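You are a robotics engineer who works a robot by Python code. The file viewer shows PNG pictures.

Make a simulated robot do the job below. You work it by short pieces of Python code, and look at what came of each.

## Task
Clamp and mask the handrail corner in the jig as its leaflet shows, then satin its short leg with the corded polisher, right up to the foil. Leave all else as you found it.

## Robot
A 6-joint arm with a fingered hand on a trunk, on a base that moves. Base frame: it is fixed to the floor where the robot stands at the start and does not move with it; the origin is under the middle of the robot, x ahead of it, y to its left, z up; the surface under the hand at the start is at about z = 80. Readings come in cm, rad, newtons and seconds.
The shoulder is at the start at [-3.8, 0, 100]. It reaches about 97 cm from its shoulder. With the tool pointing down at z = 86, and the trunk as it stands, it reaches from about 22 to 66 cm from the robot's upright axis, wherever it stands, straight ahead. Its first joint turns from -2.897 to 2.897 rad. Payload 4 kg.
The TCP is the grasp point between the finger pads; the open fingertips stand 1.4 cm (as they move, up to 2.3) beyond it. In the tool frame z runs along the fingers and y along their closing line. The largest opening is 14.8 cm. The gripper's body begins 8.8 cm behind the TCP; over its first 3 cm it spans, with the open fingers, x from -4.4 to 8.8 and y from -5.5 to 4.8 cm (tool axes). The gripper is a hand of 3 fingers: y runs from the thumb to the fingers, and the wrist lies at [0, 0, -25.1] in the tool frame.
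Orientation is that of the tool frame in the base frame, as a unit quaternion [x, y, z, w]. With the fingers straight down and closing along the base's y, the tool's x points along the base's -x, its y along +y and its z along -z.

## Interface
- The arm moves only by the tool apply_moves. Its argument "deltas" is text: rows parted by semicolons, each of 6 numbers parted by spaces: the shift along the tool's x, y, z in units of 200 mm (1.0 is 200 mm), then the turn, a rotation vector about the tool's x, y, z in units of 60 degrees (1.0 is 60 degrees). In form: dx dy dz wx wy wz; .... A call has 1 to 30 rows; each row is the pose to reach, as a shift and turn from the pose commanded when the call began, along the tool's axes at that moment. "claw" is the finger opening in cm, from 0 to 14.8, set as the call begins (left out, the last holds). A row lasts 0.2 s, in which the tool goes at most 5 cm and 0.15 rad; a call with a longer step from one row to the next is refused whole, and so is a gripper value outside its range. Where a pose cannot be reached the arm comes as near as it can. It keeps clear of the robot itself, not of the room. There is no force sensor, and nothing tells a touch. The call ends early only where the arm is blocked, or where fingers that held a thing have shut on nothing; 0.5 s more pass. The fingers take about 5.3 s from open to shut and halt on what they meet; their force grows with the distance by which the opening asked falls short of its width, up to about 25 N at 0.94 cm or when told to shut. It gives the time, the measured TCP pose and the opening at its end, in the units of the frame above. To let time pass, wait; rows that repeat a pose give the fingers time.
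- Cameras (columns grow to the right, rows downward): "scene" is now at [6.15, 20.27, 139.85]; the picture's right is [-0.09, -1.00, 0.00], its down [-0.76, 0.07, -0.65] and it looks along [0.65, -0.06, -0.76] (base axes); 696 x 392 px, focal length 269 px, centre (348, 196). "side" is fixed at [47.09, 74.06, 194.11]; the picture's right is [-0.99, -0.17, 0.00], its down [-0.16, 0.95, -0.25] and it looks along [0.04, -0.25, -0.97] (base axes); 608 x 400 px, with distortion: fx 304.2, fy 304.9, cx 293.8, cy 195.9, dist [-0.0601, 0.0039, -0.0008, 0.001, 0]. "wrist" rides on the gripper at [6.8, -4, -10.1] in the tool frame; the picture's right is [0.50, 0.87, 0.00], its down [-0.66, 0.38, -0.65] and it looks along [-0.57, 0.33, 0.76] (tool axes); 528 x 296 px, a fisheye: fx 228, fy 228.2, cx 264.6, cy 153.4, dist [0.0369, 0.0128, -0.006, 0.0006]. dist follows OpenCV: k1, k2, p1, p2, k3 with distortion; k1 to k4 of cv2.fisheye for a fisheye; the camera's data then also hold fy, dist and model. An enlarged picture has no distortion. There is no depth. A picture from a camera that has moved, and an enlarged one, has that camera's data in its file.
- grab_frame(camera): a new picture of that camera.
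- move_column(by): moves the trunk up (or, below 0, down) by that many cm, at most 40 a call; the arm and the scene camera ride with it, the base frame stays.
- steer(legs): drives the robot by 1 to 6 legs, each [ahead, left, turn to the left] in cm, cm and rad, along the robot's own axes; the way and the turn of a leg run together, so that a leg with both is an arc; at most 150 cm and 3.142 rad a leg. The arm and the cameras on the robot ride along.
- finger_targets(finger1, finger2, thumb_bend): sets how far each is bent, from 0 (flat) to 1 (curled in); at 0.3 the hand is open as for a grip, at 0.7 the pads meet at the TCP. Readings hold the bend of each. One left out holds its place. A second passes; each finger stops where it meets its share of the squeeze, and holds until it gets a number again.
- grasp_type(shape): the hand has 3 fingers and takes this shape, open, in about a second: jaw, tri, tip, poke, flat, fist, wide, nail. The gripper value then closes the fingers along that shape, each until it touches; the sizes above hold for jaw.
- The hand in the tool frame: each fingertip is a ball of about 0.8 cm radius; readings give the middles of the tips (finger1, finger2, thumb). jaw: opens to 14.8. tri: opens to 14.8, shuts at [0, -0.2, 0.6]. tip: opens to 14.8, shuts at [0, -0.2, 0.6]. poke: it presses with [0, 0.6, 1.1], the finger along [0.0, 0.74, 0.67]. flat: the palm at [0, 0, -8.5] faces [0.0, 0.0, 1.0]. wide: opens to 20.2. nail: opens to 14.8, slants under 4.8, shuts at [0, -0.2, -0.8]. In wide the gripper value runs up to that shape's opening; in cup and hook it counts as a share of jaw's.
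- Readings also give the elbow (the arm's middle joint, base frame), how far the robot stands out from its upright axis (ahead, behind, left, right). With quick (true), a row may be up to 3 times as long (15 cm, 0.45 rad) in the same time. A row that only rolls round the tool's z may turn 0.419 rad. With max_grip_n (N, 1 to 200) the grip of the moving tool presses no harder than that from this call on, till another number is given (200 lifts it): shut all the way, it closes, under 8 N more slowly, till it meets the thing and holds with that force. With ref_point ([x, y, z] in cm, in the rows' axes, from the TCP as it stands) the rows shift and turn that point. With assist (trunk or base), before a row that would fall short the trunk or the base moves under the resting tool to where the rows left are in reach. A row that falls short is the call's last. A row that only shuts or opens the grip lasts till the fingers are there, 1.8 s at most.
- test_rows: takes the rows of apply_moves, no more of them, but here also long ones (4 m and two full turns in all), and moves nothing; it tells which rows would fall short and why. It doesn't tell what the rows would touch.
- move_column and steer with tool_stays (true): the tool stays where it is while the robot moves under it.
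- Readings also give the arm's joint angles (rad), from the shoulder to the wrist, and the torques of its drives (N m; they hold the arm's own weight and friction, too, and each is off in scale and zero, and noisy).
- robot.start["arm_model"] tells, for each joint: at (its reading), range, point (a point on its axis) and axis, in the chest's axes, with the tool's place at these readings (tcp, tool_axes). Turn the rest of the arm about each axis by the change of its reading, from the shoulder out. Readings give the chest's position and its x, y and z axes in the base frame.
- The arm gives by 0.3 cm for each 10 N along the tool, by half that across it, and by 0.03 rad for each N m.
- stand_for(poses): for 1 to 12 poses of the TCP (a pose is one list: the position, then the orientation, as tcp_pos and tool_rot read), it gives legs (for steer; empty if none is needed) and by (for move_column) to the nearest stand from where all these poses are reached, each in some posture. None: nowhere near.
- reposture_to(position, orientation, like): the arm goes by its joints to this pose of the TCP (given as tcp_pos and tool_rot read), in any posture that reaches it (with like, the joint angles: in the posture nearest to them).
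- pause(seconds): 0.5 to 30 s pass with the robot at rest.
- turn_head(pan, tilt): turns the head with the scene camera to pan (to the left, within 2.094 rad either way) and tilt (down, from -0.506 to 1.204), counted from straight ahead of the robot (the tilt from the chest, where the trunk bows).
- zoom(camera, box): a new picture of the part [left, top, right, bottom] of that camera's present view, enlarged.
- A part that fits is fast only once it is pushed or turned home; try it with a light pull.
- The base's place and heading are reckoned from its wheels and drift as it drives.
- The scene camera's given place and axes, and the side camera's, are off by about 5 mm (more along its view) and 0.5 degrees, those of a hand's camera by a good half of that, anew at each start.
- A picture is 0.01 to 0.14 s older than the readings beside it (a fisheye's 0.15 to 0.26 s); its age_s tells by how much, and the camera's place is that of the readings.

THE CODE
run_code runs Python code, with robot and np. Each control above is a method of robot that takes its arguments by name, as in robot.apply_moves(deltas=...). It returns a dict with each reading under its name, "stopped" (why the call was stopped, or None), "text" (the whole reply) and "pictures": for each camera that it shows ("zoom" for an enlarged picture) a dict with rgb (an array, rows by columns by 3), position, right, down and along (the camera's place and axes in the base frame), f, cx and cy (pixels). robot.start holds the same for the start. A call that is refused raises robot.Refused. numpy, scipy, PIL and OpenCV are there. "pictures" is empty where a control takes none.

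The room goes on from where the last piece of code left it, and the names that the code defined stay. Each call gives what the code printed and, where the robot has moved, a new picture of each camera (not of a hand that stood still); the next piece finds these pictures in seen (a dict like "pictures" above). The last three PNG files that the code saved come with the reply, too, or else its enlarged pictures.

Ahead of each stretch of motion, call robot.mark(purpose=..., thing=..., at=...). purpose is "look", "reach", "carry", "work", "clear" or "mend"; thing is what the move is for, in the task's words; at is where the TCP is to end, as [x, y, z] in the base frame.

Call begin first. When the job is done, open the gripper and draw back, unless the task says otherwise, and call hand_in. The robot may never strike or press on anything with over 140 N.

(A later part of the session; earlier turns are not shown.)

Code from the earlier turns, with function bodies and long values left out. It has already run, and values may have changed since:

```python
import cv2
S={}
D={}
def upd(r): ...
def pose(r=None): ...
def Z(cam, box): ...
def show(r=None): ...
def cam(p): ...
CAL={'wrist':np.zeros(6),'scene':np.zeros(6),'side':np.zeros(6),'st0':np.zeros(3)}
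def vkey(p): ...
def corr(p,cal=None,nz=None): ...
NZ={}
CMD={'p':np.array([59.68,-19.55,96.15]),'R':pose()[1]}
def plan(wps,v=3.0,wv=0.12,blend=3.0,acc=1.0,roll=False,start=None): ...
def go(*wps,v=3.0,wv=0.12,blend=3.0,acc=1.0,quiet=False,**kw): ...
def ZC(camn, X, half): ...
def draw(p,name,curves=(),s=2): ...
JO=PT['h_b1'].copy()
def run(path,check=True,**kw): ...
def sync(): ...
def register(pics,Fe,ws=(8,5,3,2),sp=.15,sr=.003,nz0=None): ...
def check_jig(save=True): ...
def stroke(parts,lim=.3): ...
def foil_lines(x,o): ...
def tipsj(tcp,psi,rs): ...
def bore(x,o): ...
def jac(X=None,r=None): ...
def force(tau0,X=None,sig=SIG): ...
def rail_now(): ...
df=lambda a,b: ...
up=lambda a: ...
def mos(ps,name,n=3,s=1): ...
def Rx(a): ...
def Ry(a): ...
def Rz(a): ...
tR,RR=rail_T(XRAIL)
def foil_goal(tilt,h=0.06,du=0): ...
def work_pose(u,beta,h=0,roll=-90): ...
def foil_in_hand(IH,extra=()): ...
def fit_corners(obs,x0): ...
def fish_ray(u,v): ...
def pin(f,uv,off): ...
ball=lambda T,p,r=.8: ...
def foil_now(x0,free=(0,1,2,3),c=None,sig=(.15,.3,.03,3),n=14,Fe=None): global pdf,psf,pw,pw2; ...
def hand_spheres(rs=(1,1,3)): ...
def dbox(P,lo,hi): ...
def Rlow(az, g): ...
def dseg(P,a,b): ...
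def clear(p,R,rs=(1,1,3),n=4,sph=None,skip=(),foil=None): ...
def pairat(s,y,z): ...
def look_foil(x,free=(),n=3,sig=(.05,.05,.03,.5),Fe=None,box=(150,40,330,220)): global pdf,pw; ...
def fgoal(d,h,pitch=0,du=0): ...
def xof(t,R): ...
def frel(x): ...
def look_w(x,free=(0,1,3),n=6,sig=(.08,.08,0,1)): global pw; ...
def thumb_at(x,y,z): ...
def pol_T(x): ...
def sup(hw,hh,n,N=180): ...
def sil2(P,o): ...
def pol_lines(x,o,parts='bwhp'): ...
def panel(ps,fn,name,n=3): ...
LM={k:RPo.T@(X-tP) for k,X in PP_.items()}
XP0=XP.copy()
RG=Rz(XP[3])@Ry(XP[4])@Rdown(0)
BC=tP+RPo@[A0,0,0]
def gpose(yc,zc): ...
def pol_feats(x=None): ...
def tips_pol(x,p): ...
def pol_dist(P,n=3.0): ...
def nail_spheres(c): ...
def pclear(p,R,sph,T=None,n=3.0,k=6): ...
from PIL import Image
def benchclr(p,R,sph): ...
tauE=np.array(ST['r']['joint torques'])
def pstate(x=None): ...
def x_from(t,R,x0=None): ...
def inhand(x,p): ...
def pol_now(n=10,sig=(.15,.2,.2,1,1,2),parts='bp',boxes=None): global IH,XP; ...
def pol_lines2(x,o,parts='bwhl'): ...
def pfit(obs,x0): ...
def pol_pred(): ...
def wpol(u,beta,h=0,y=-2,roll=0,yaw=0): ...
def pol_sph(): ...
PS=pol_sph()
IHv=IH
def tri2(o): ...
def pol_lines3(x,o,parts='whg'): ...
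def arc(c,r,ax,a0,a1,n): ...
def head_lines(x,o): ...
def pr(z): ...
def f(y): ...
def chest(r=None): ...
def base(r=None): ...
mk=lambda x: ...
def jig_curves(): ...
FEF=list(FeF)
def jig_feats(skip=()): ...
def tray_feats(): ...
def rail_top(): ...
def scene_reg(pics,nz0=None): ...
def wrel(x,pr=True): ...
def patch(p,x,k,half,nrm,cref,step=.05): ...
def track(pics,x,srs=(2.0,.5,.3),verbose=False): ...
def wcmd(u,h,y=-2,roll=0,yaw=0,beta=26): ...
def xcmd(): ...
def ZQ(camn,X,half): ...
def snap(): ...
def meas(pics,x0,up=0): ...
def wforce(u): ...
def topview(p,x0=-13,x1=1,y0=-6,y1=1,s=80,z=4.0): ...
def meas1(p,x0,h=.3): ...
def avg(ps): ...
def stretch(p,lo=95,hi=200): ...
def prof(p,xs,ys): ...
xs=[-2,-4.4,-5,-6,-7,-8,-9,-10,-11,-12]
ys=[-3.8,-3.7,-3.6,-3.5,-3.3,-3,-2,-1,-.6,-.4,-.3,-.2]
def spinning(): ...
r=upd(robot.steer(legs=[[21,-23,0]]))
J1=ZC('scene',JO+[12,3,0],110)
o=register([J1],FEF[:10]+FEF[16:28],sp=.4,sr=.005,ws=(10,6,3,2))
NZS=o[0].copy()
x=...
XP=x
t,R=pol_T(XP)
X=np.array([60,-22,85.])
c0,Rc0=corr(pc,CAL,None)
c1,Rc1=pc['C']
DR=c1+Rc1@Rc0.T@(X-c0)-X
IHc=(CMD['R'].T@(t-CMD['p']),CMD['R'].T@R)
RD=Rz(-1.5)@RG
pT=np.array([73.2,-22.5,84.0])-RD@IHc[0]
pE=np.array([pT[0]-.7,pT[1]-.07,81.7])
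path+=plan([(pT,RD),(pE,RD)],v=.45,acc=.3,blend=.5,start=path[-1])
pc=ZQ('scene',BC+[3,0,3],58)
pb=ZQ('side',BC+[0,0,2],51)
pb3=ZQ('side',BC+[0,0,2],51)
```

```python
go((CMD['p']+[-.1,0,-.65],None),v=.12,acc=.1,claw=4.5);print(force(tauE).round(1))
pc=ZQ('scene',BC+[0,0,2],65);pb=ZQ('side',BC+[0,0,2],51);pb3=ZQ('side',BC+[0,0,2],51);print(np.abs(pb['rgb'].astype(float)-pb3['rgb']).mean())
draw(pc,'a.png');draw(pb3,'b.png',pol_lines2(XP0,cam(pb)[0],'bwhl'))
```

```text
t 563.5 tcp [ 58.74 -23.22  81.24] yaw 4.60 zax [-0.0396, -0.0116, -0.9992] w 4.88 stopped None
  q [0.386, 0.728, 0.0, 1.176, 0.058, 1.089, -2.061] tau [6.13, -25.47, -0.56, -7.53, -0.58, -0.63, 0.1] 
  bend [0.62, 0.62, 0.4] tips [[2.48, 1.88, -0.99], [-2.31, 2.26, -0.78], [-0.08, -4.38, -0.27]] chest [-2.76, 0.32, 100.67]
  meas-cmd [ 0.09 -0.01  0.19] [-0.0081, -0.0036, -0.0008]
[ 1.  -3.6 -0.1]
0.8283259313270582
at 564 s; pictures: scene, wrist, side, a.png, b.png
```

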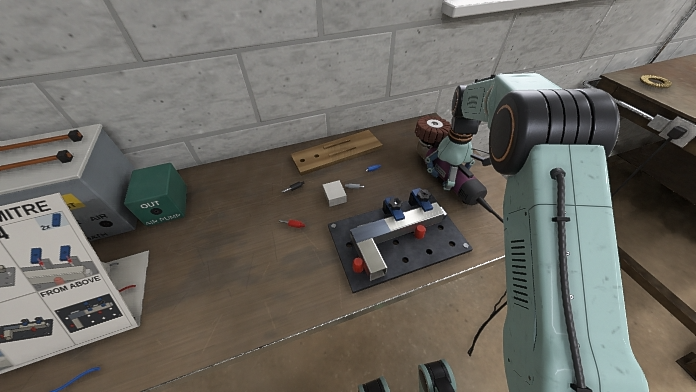

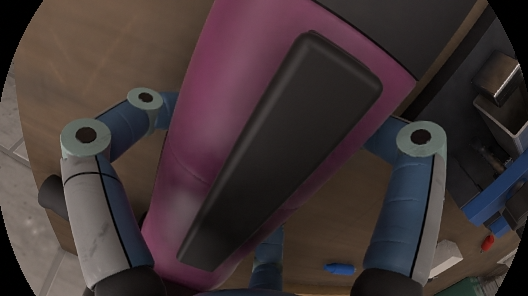

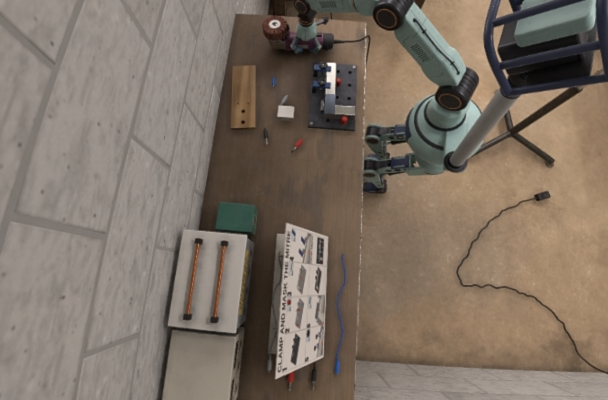

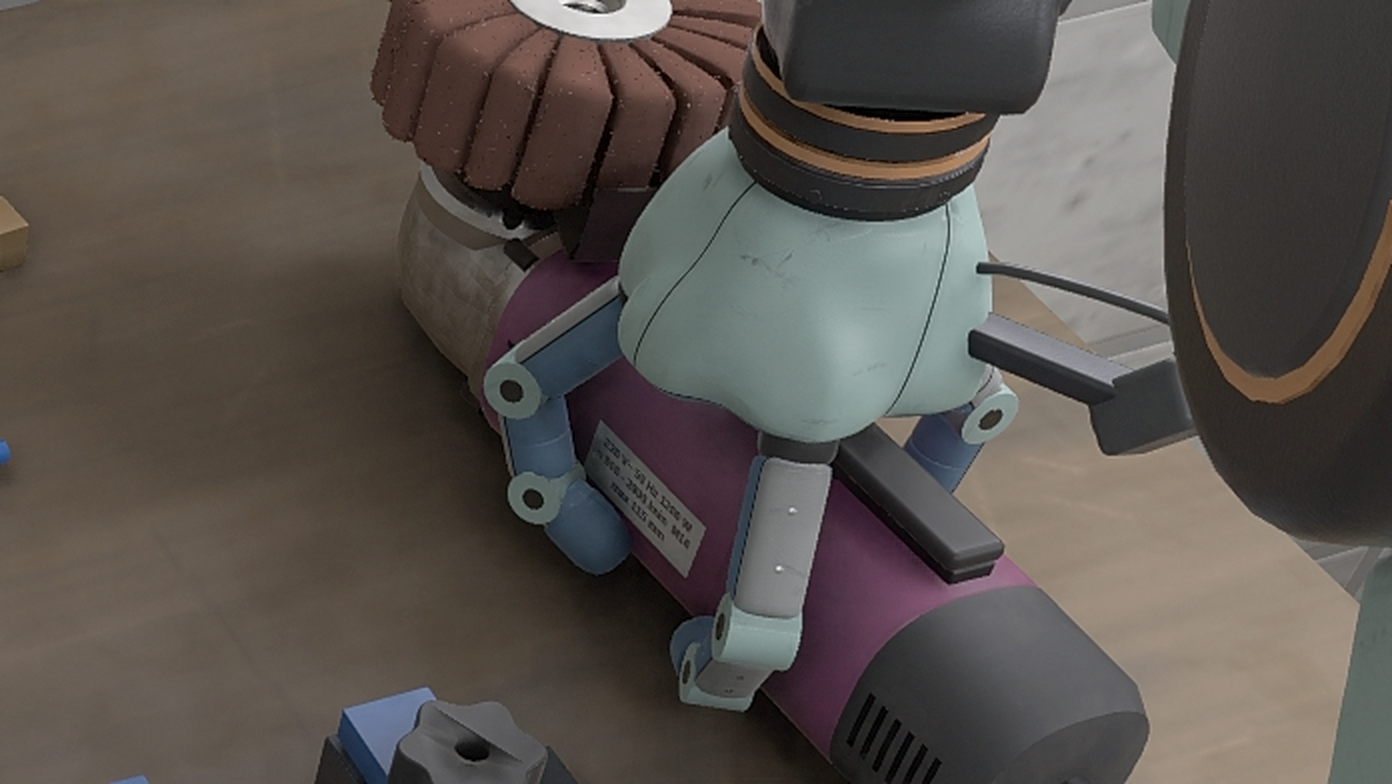

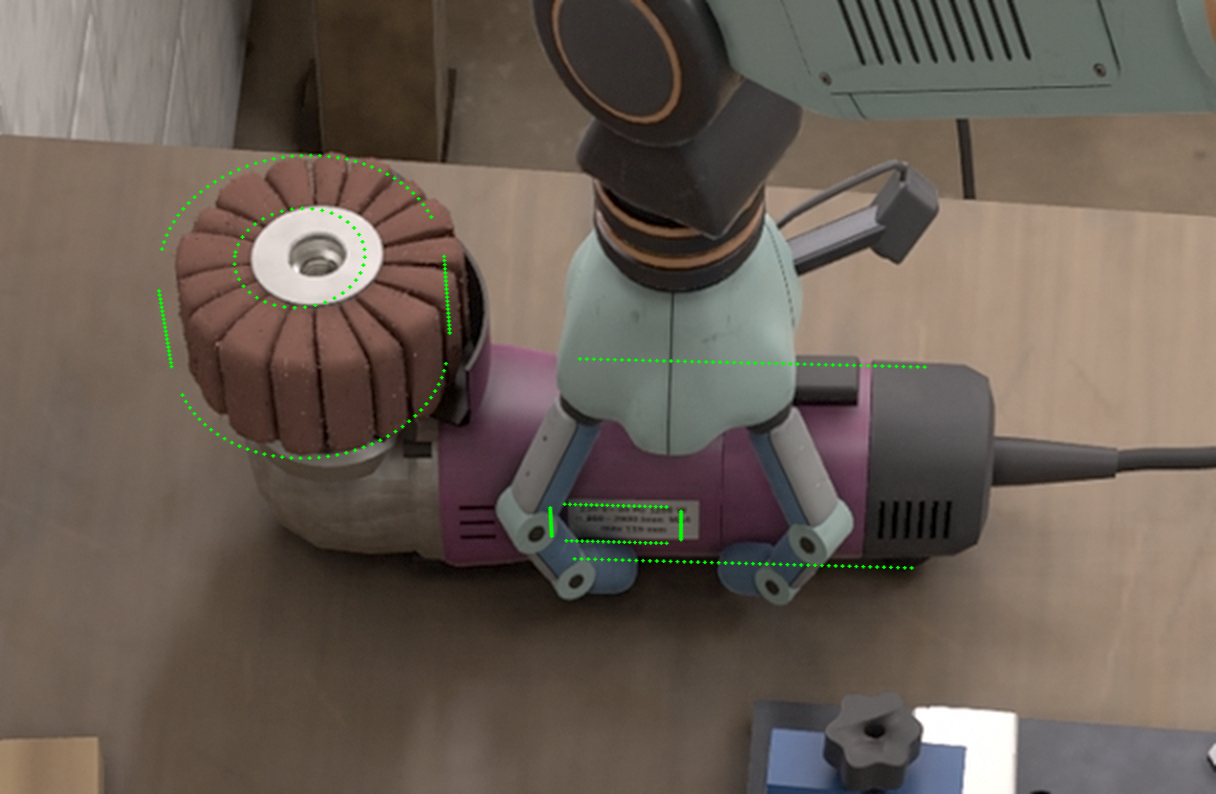

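```python
p0=CMD['p'].copy();pF=np.array([48,-22,106.])
robot.mark(purpose='clear',thing='corded polisher',at=pF.tolist())
path=[(p0+[0,.45*(k+1)/13,z],RD) for k,z in enumerate([.15,.35,.55,.7,.8,.85,.9,.95,1,1.05,1.1,1.2,1.4])]
path+=plan([(p0+[-.3,.45,11],RD),(pF,RD)],v=2.2,acc=.4,blend=3,start=path[-1]);print(len(path))
run(path,claw=11.5);show()
GS={c:robot.grab_frame(camera=c)['pictures'][c] for c in ('scene','side')}
pb=ZQ('side',BC+[0,0,2],51);D['end']=ZQ('side',JO+[0,6,2],60);S['end']=ZQ('scene',JO+[0,6,2],80)
draw(pb,'a.png',pol_lines2(XP0,cam(pb)[0],'bwhl'));draw(D['end'],'b.png');draw(S['end'],'c.png')
```

```text
31
t 570.9 tcp [ 48.01 -21.97 106.09] yaw 4.59 zax [-0.0396, -0.0096, -0.9992] w 11.52 stopped None
  q [0.487, 0.246, 0.0, 1.304, 0.068, 1.45, -2.142] tau [2.55, -17.44, -0.33, -7.26, 0.0, 0.02, 0.11] 
  bend [0.39, 0.39, 0.39] tips [[5.67, 3.29, 0.63], [-5.73, 3.24, 0.62], [0.02, -6.53, 0.61]] chest [-2.76, 0.29, 100.67]
at 571 s; pictures: scene, wrist, side, a.png, b.png, c.png
```

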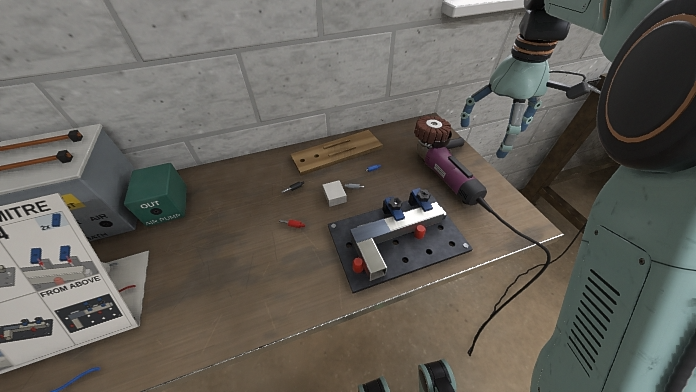

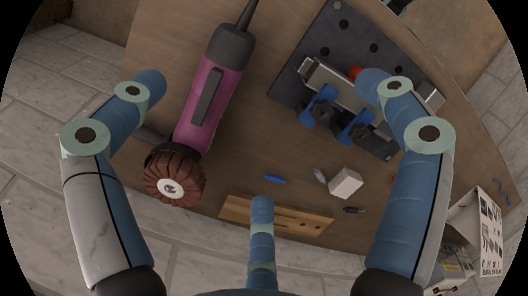

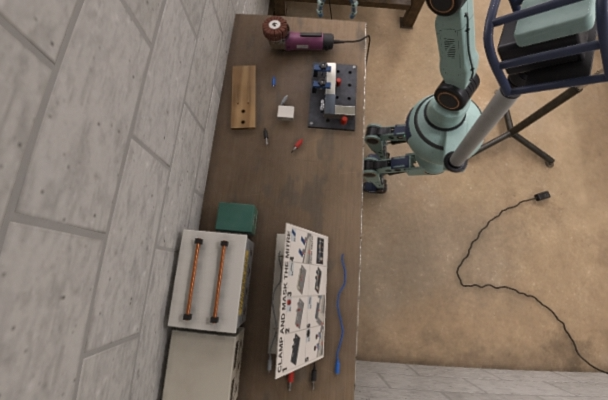

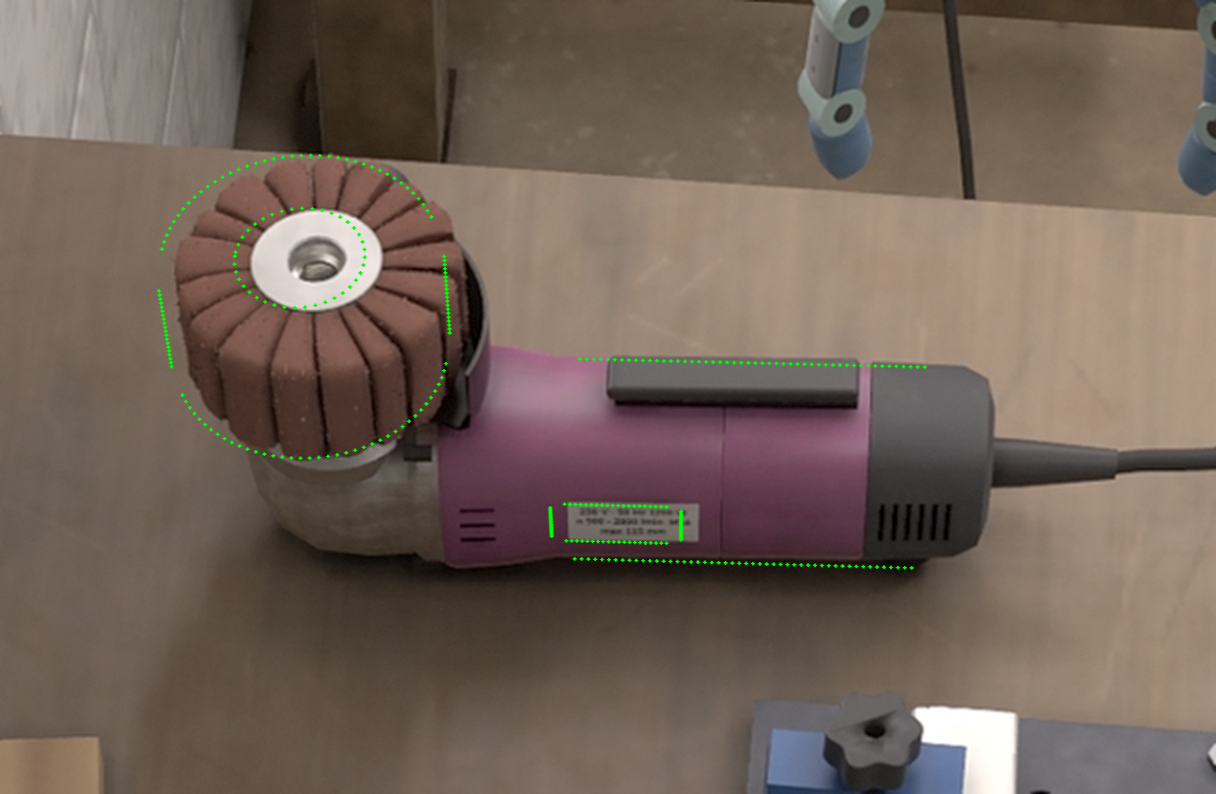

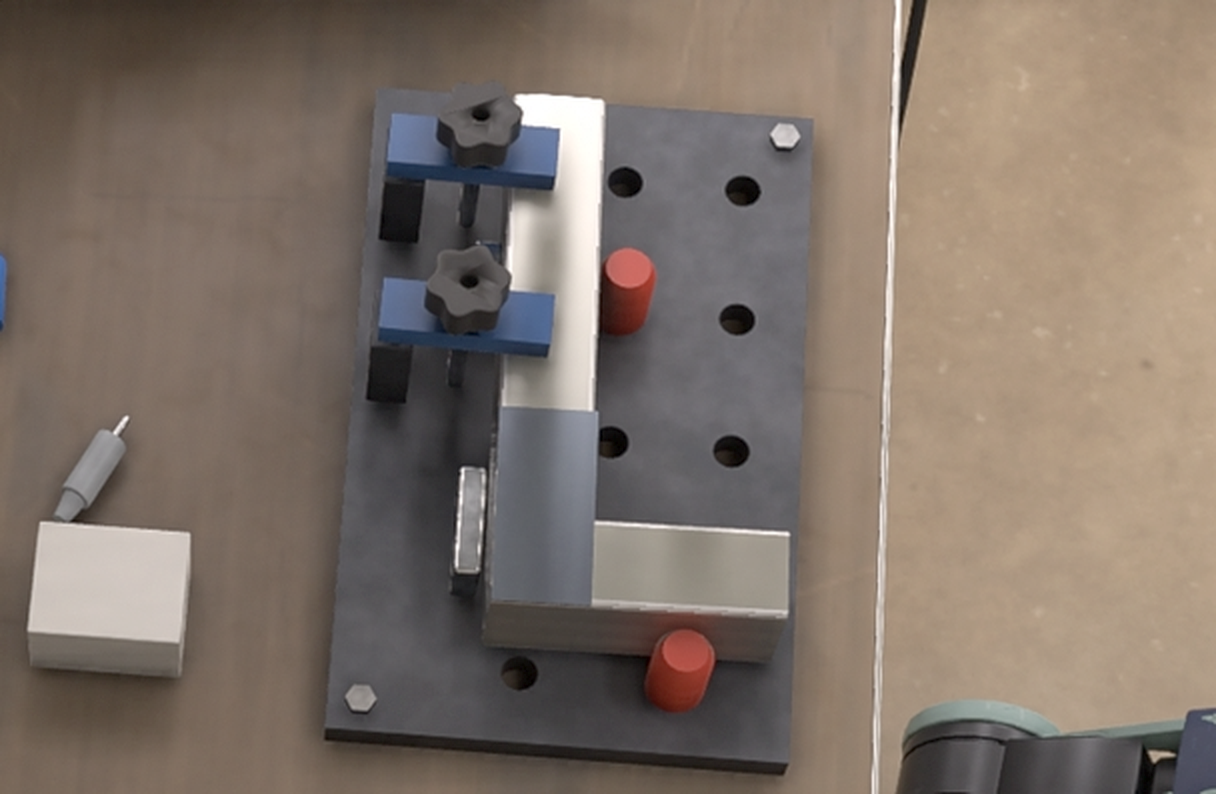

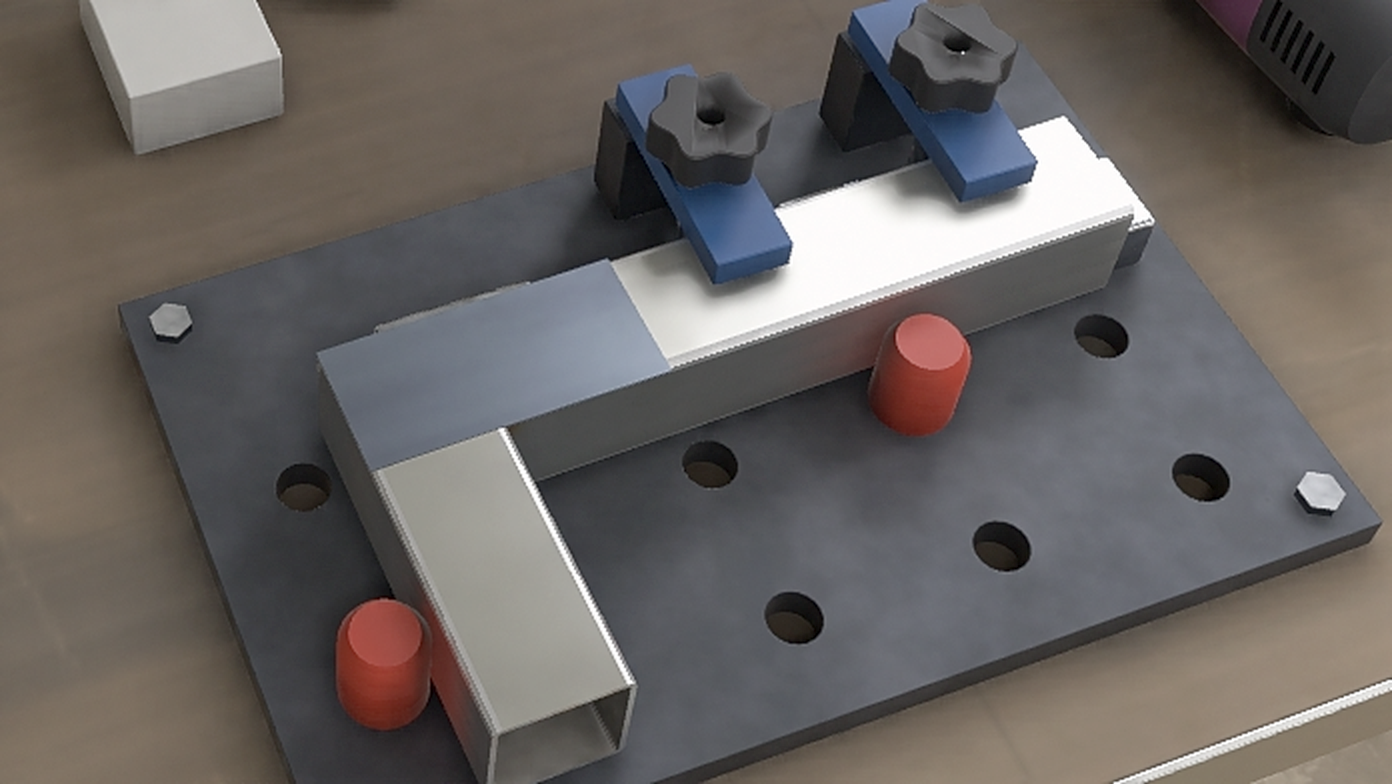

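```python
a=robot.start['pictures']['side']['rgb'];b=GS['side']['rgb']
Image.fromarray(np.hstack([cv2.resize(i[:,150:400],None,fx=2.6,fy=2.6,interpolation=cv2.INTER_CUBIC) for i in (a,b)])).save('a.png')
register([S['end']],FEF[:10]+FEF[16:24],sp=.3,sr=.005,nz0=NZS.copy());NZS=NZ[vkey(S['end'])].copy()
da=avg([ZQ('side',tR+RR@[-7,-2,4],51) for k in range(3)]);sa=avg([ZQ('scene',tR+RR@[-6,-2,4],58) for k in range(3)])
Image.fromarray(np.vstack([topview(stretch(da,70,200)),topview(stretch(sa,70,200))])).save('b.png');print(prof(sa,xs,ys[2:-2]))
p=Z('scene',[600,90,696,150]);draw(p,'c.png')
```

```text
[[ 95 144 145 143 147 141 143 144 140 133]
 [ 95 142 143 142 147 141 143 145 139 133]
 [ 94 140 140 142 145 139 141 142 136 132]
 [ 92 138 137 140 143 137 138 139 131 130]
 [ 85 129 129 133 135 130 132 131 127 126]
 [ 79 126 126 128 129 127 127 126 121 123]
 [ 79 124 125 126 126 125 125 123 120 124]
 [ 78 123 124 126 124 124 125 123 119 123]]
at 571 s; pictures: a.png, b.png, c.png
```

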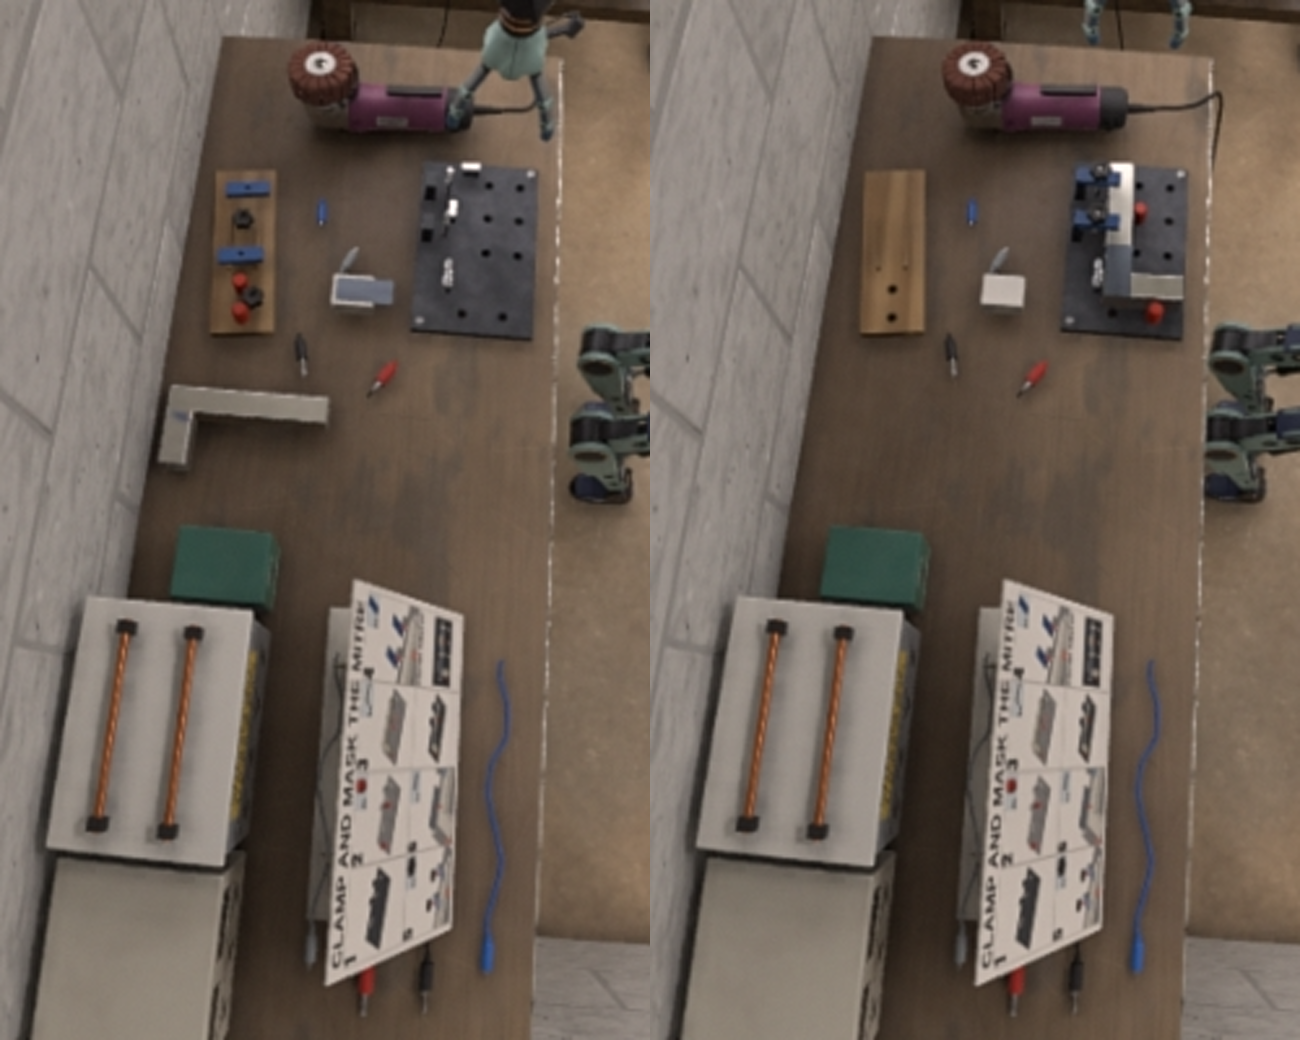

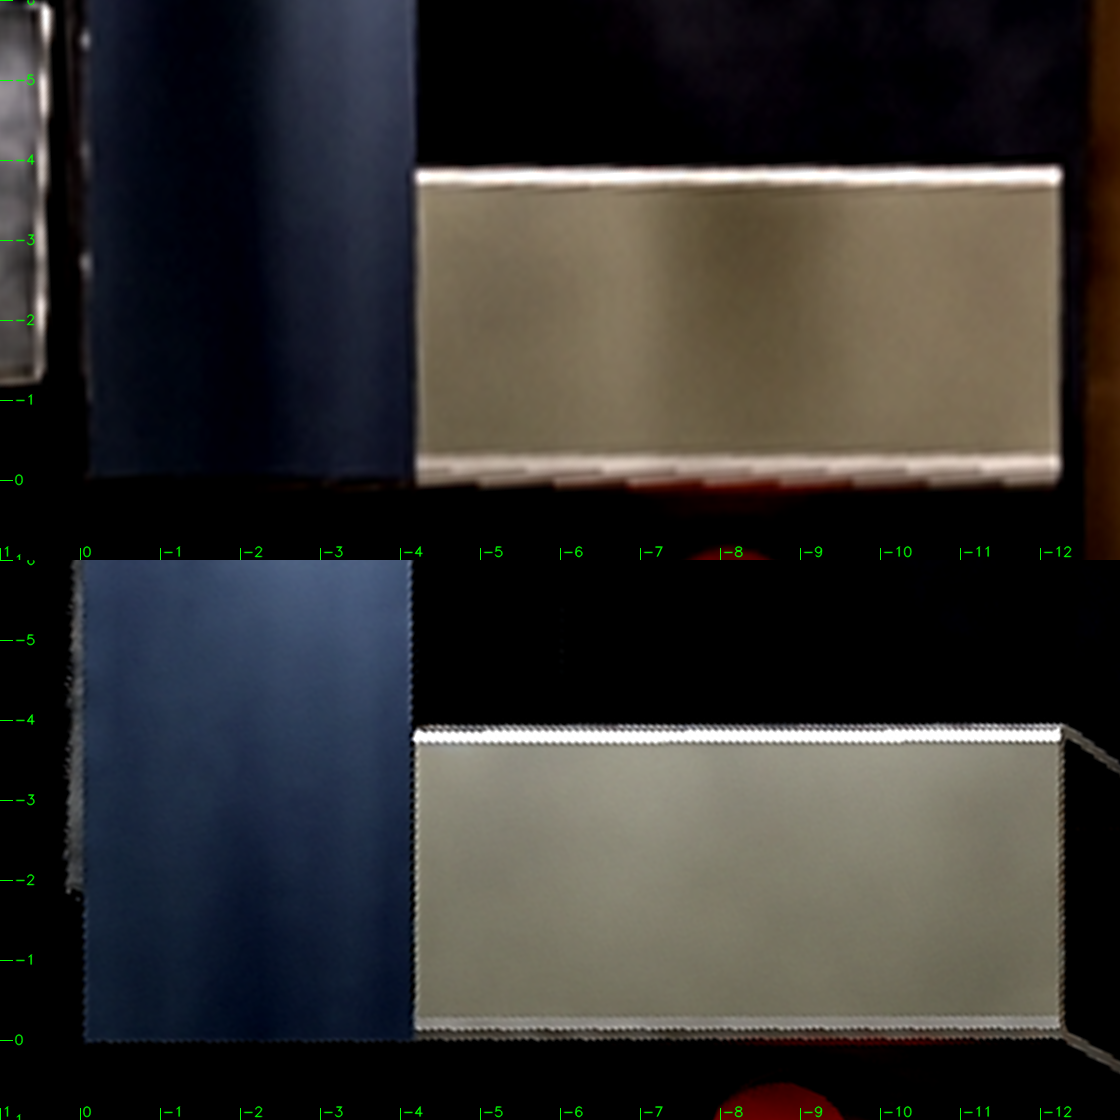

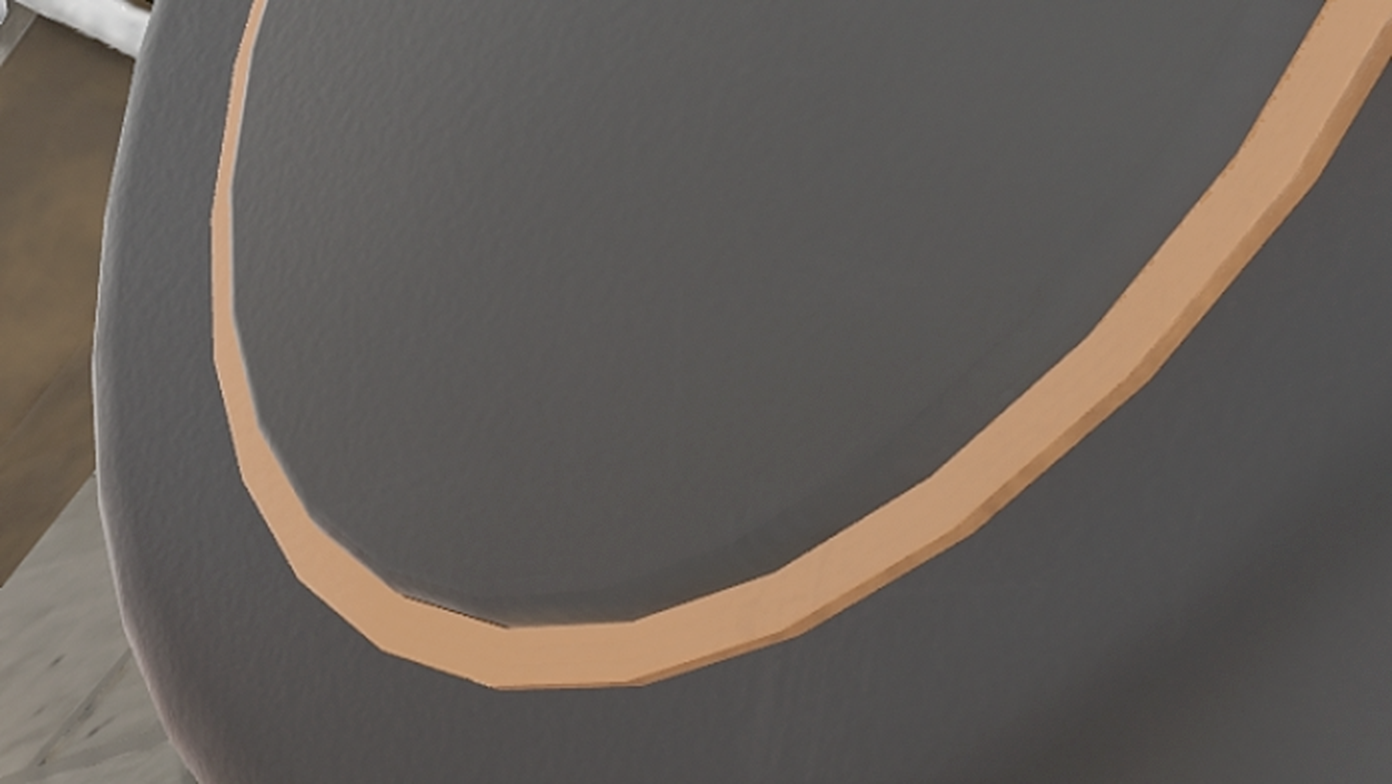

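Request:
hand_in()

```text
Handed in.
```

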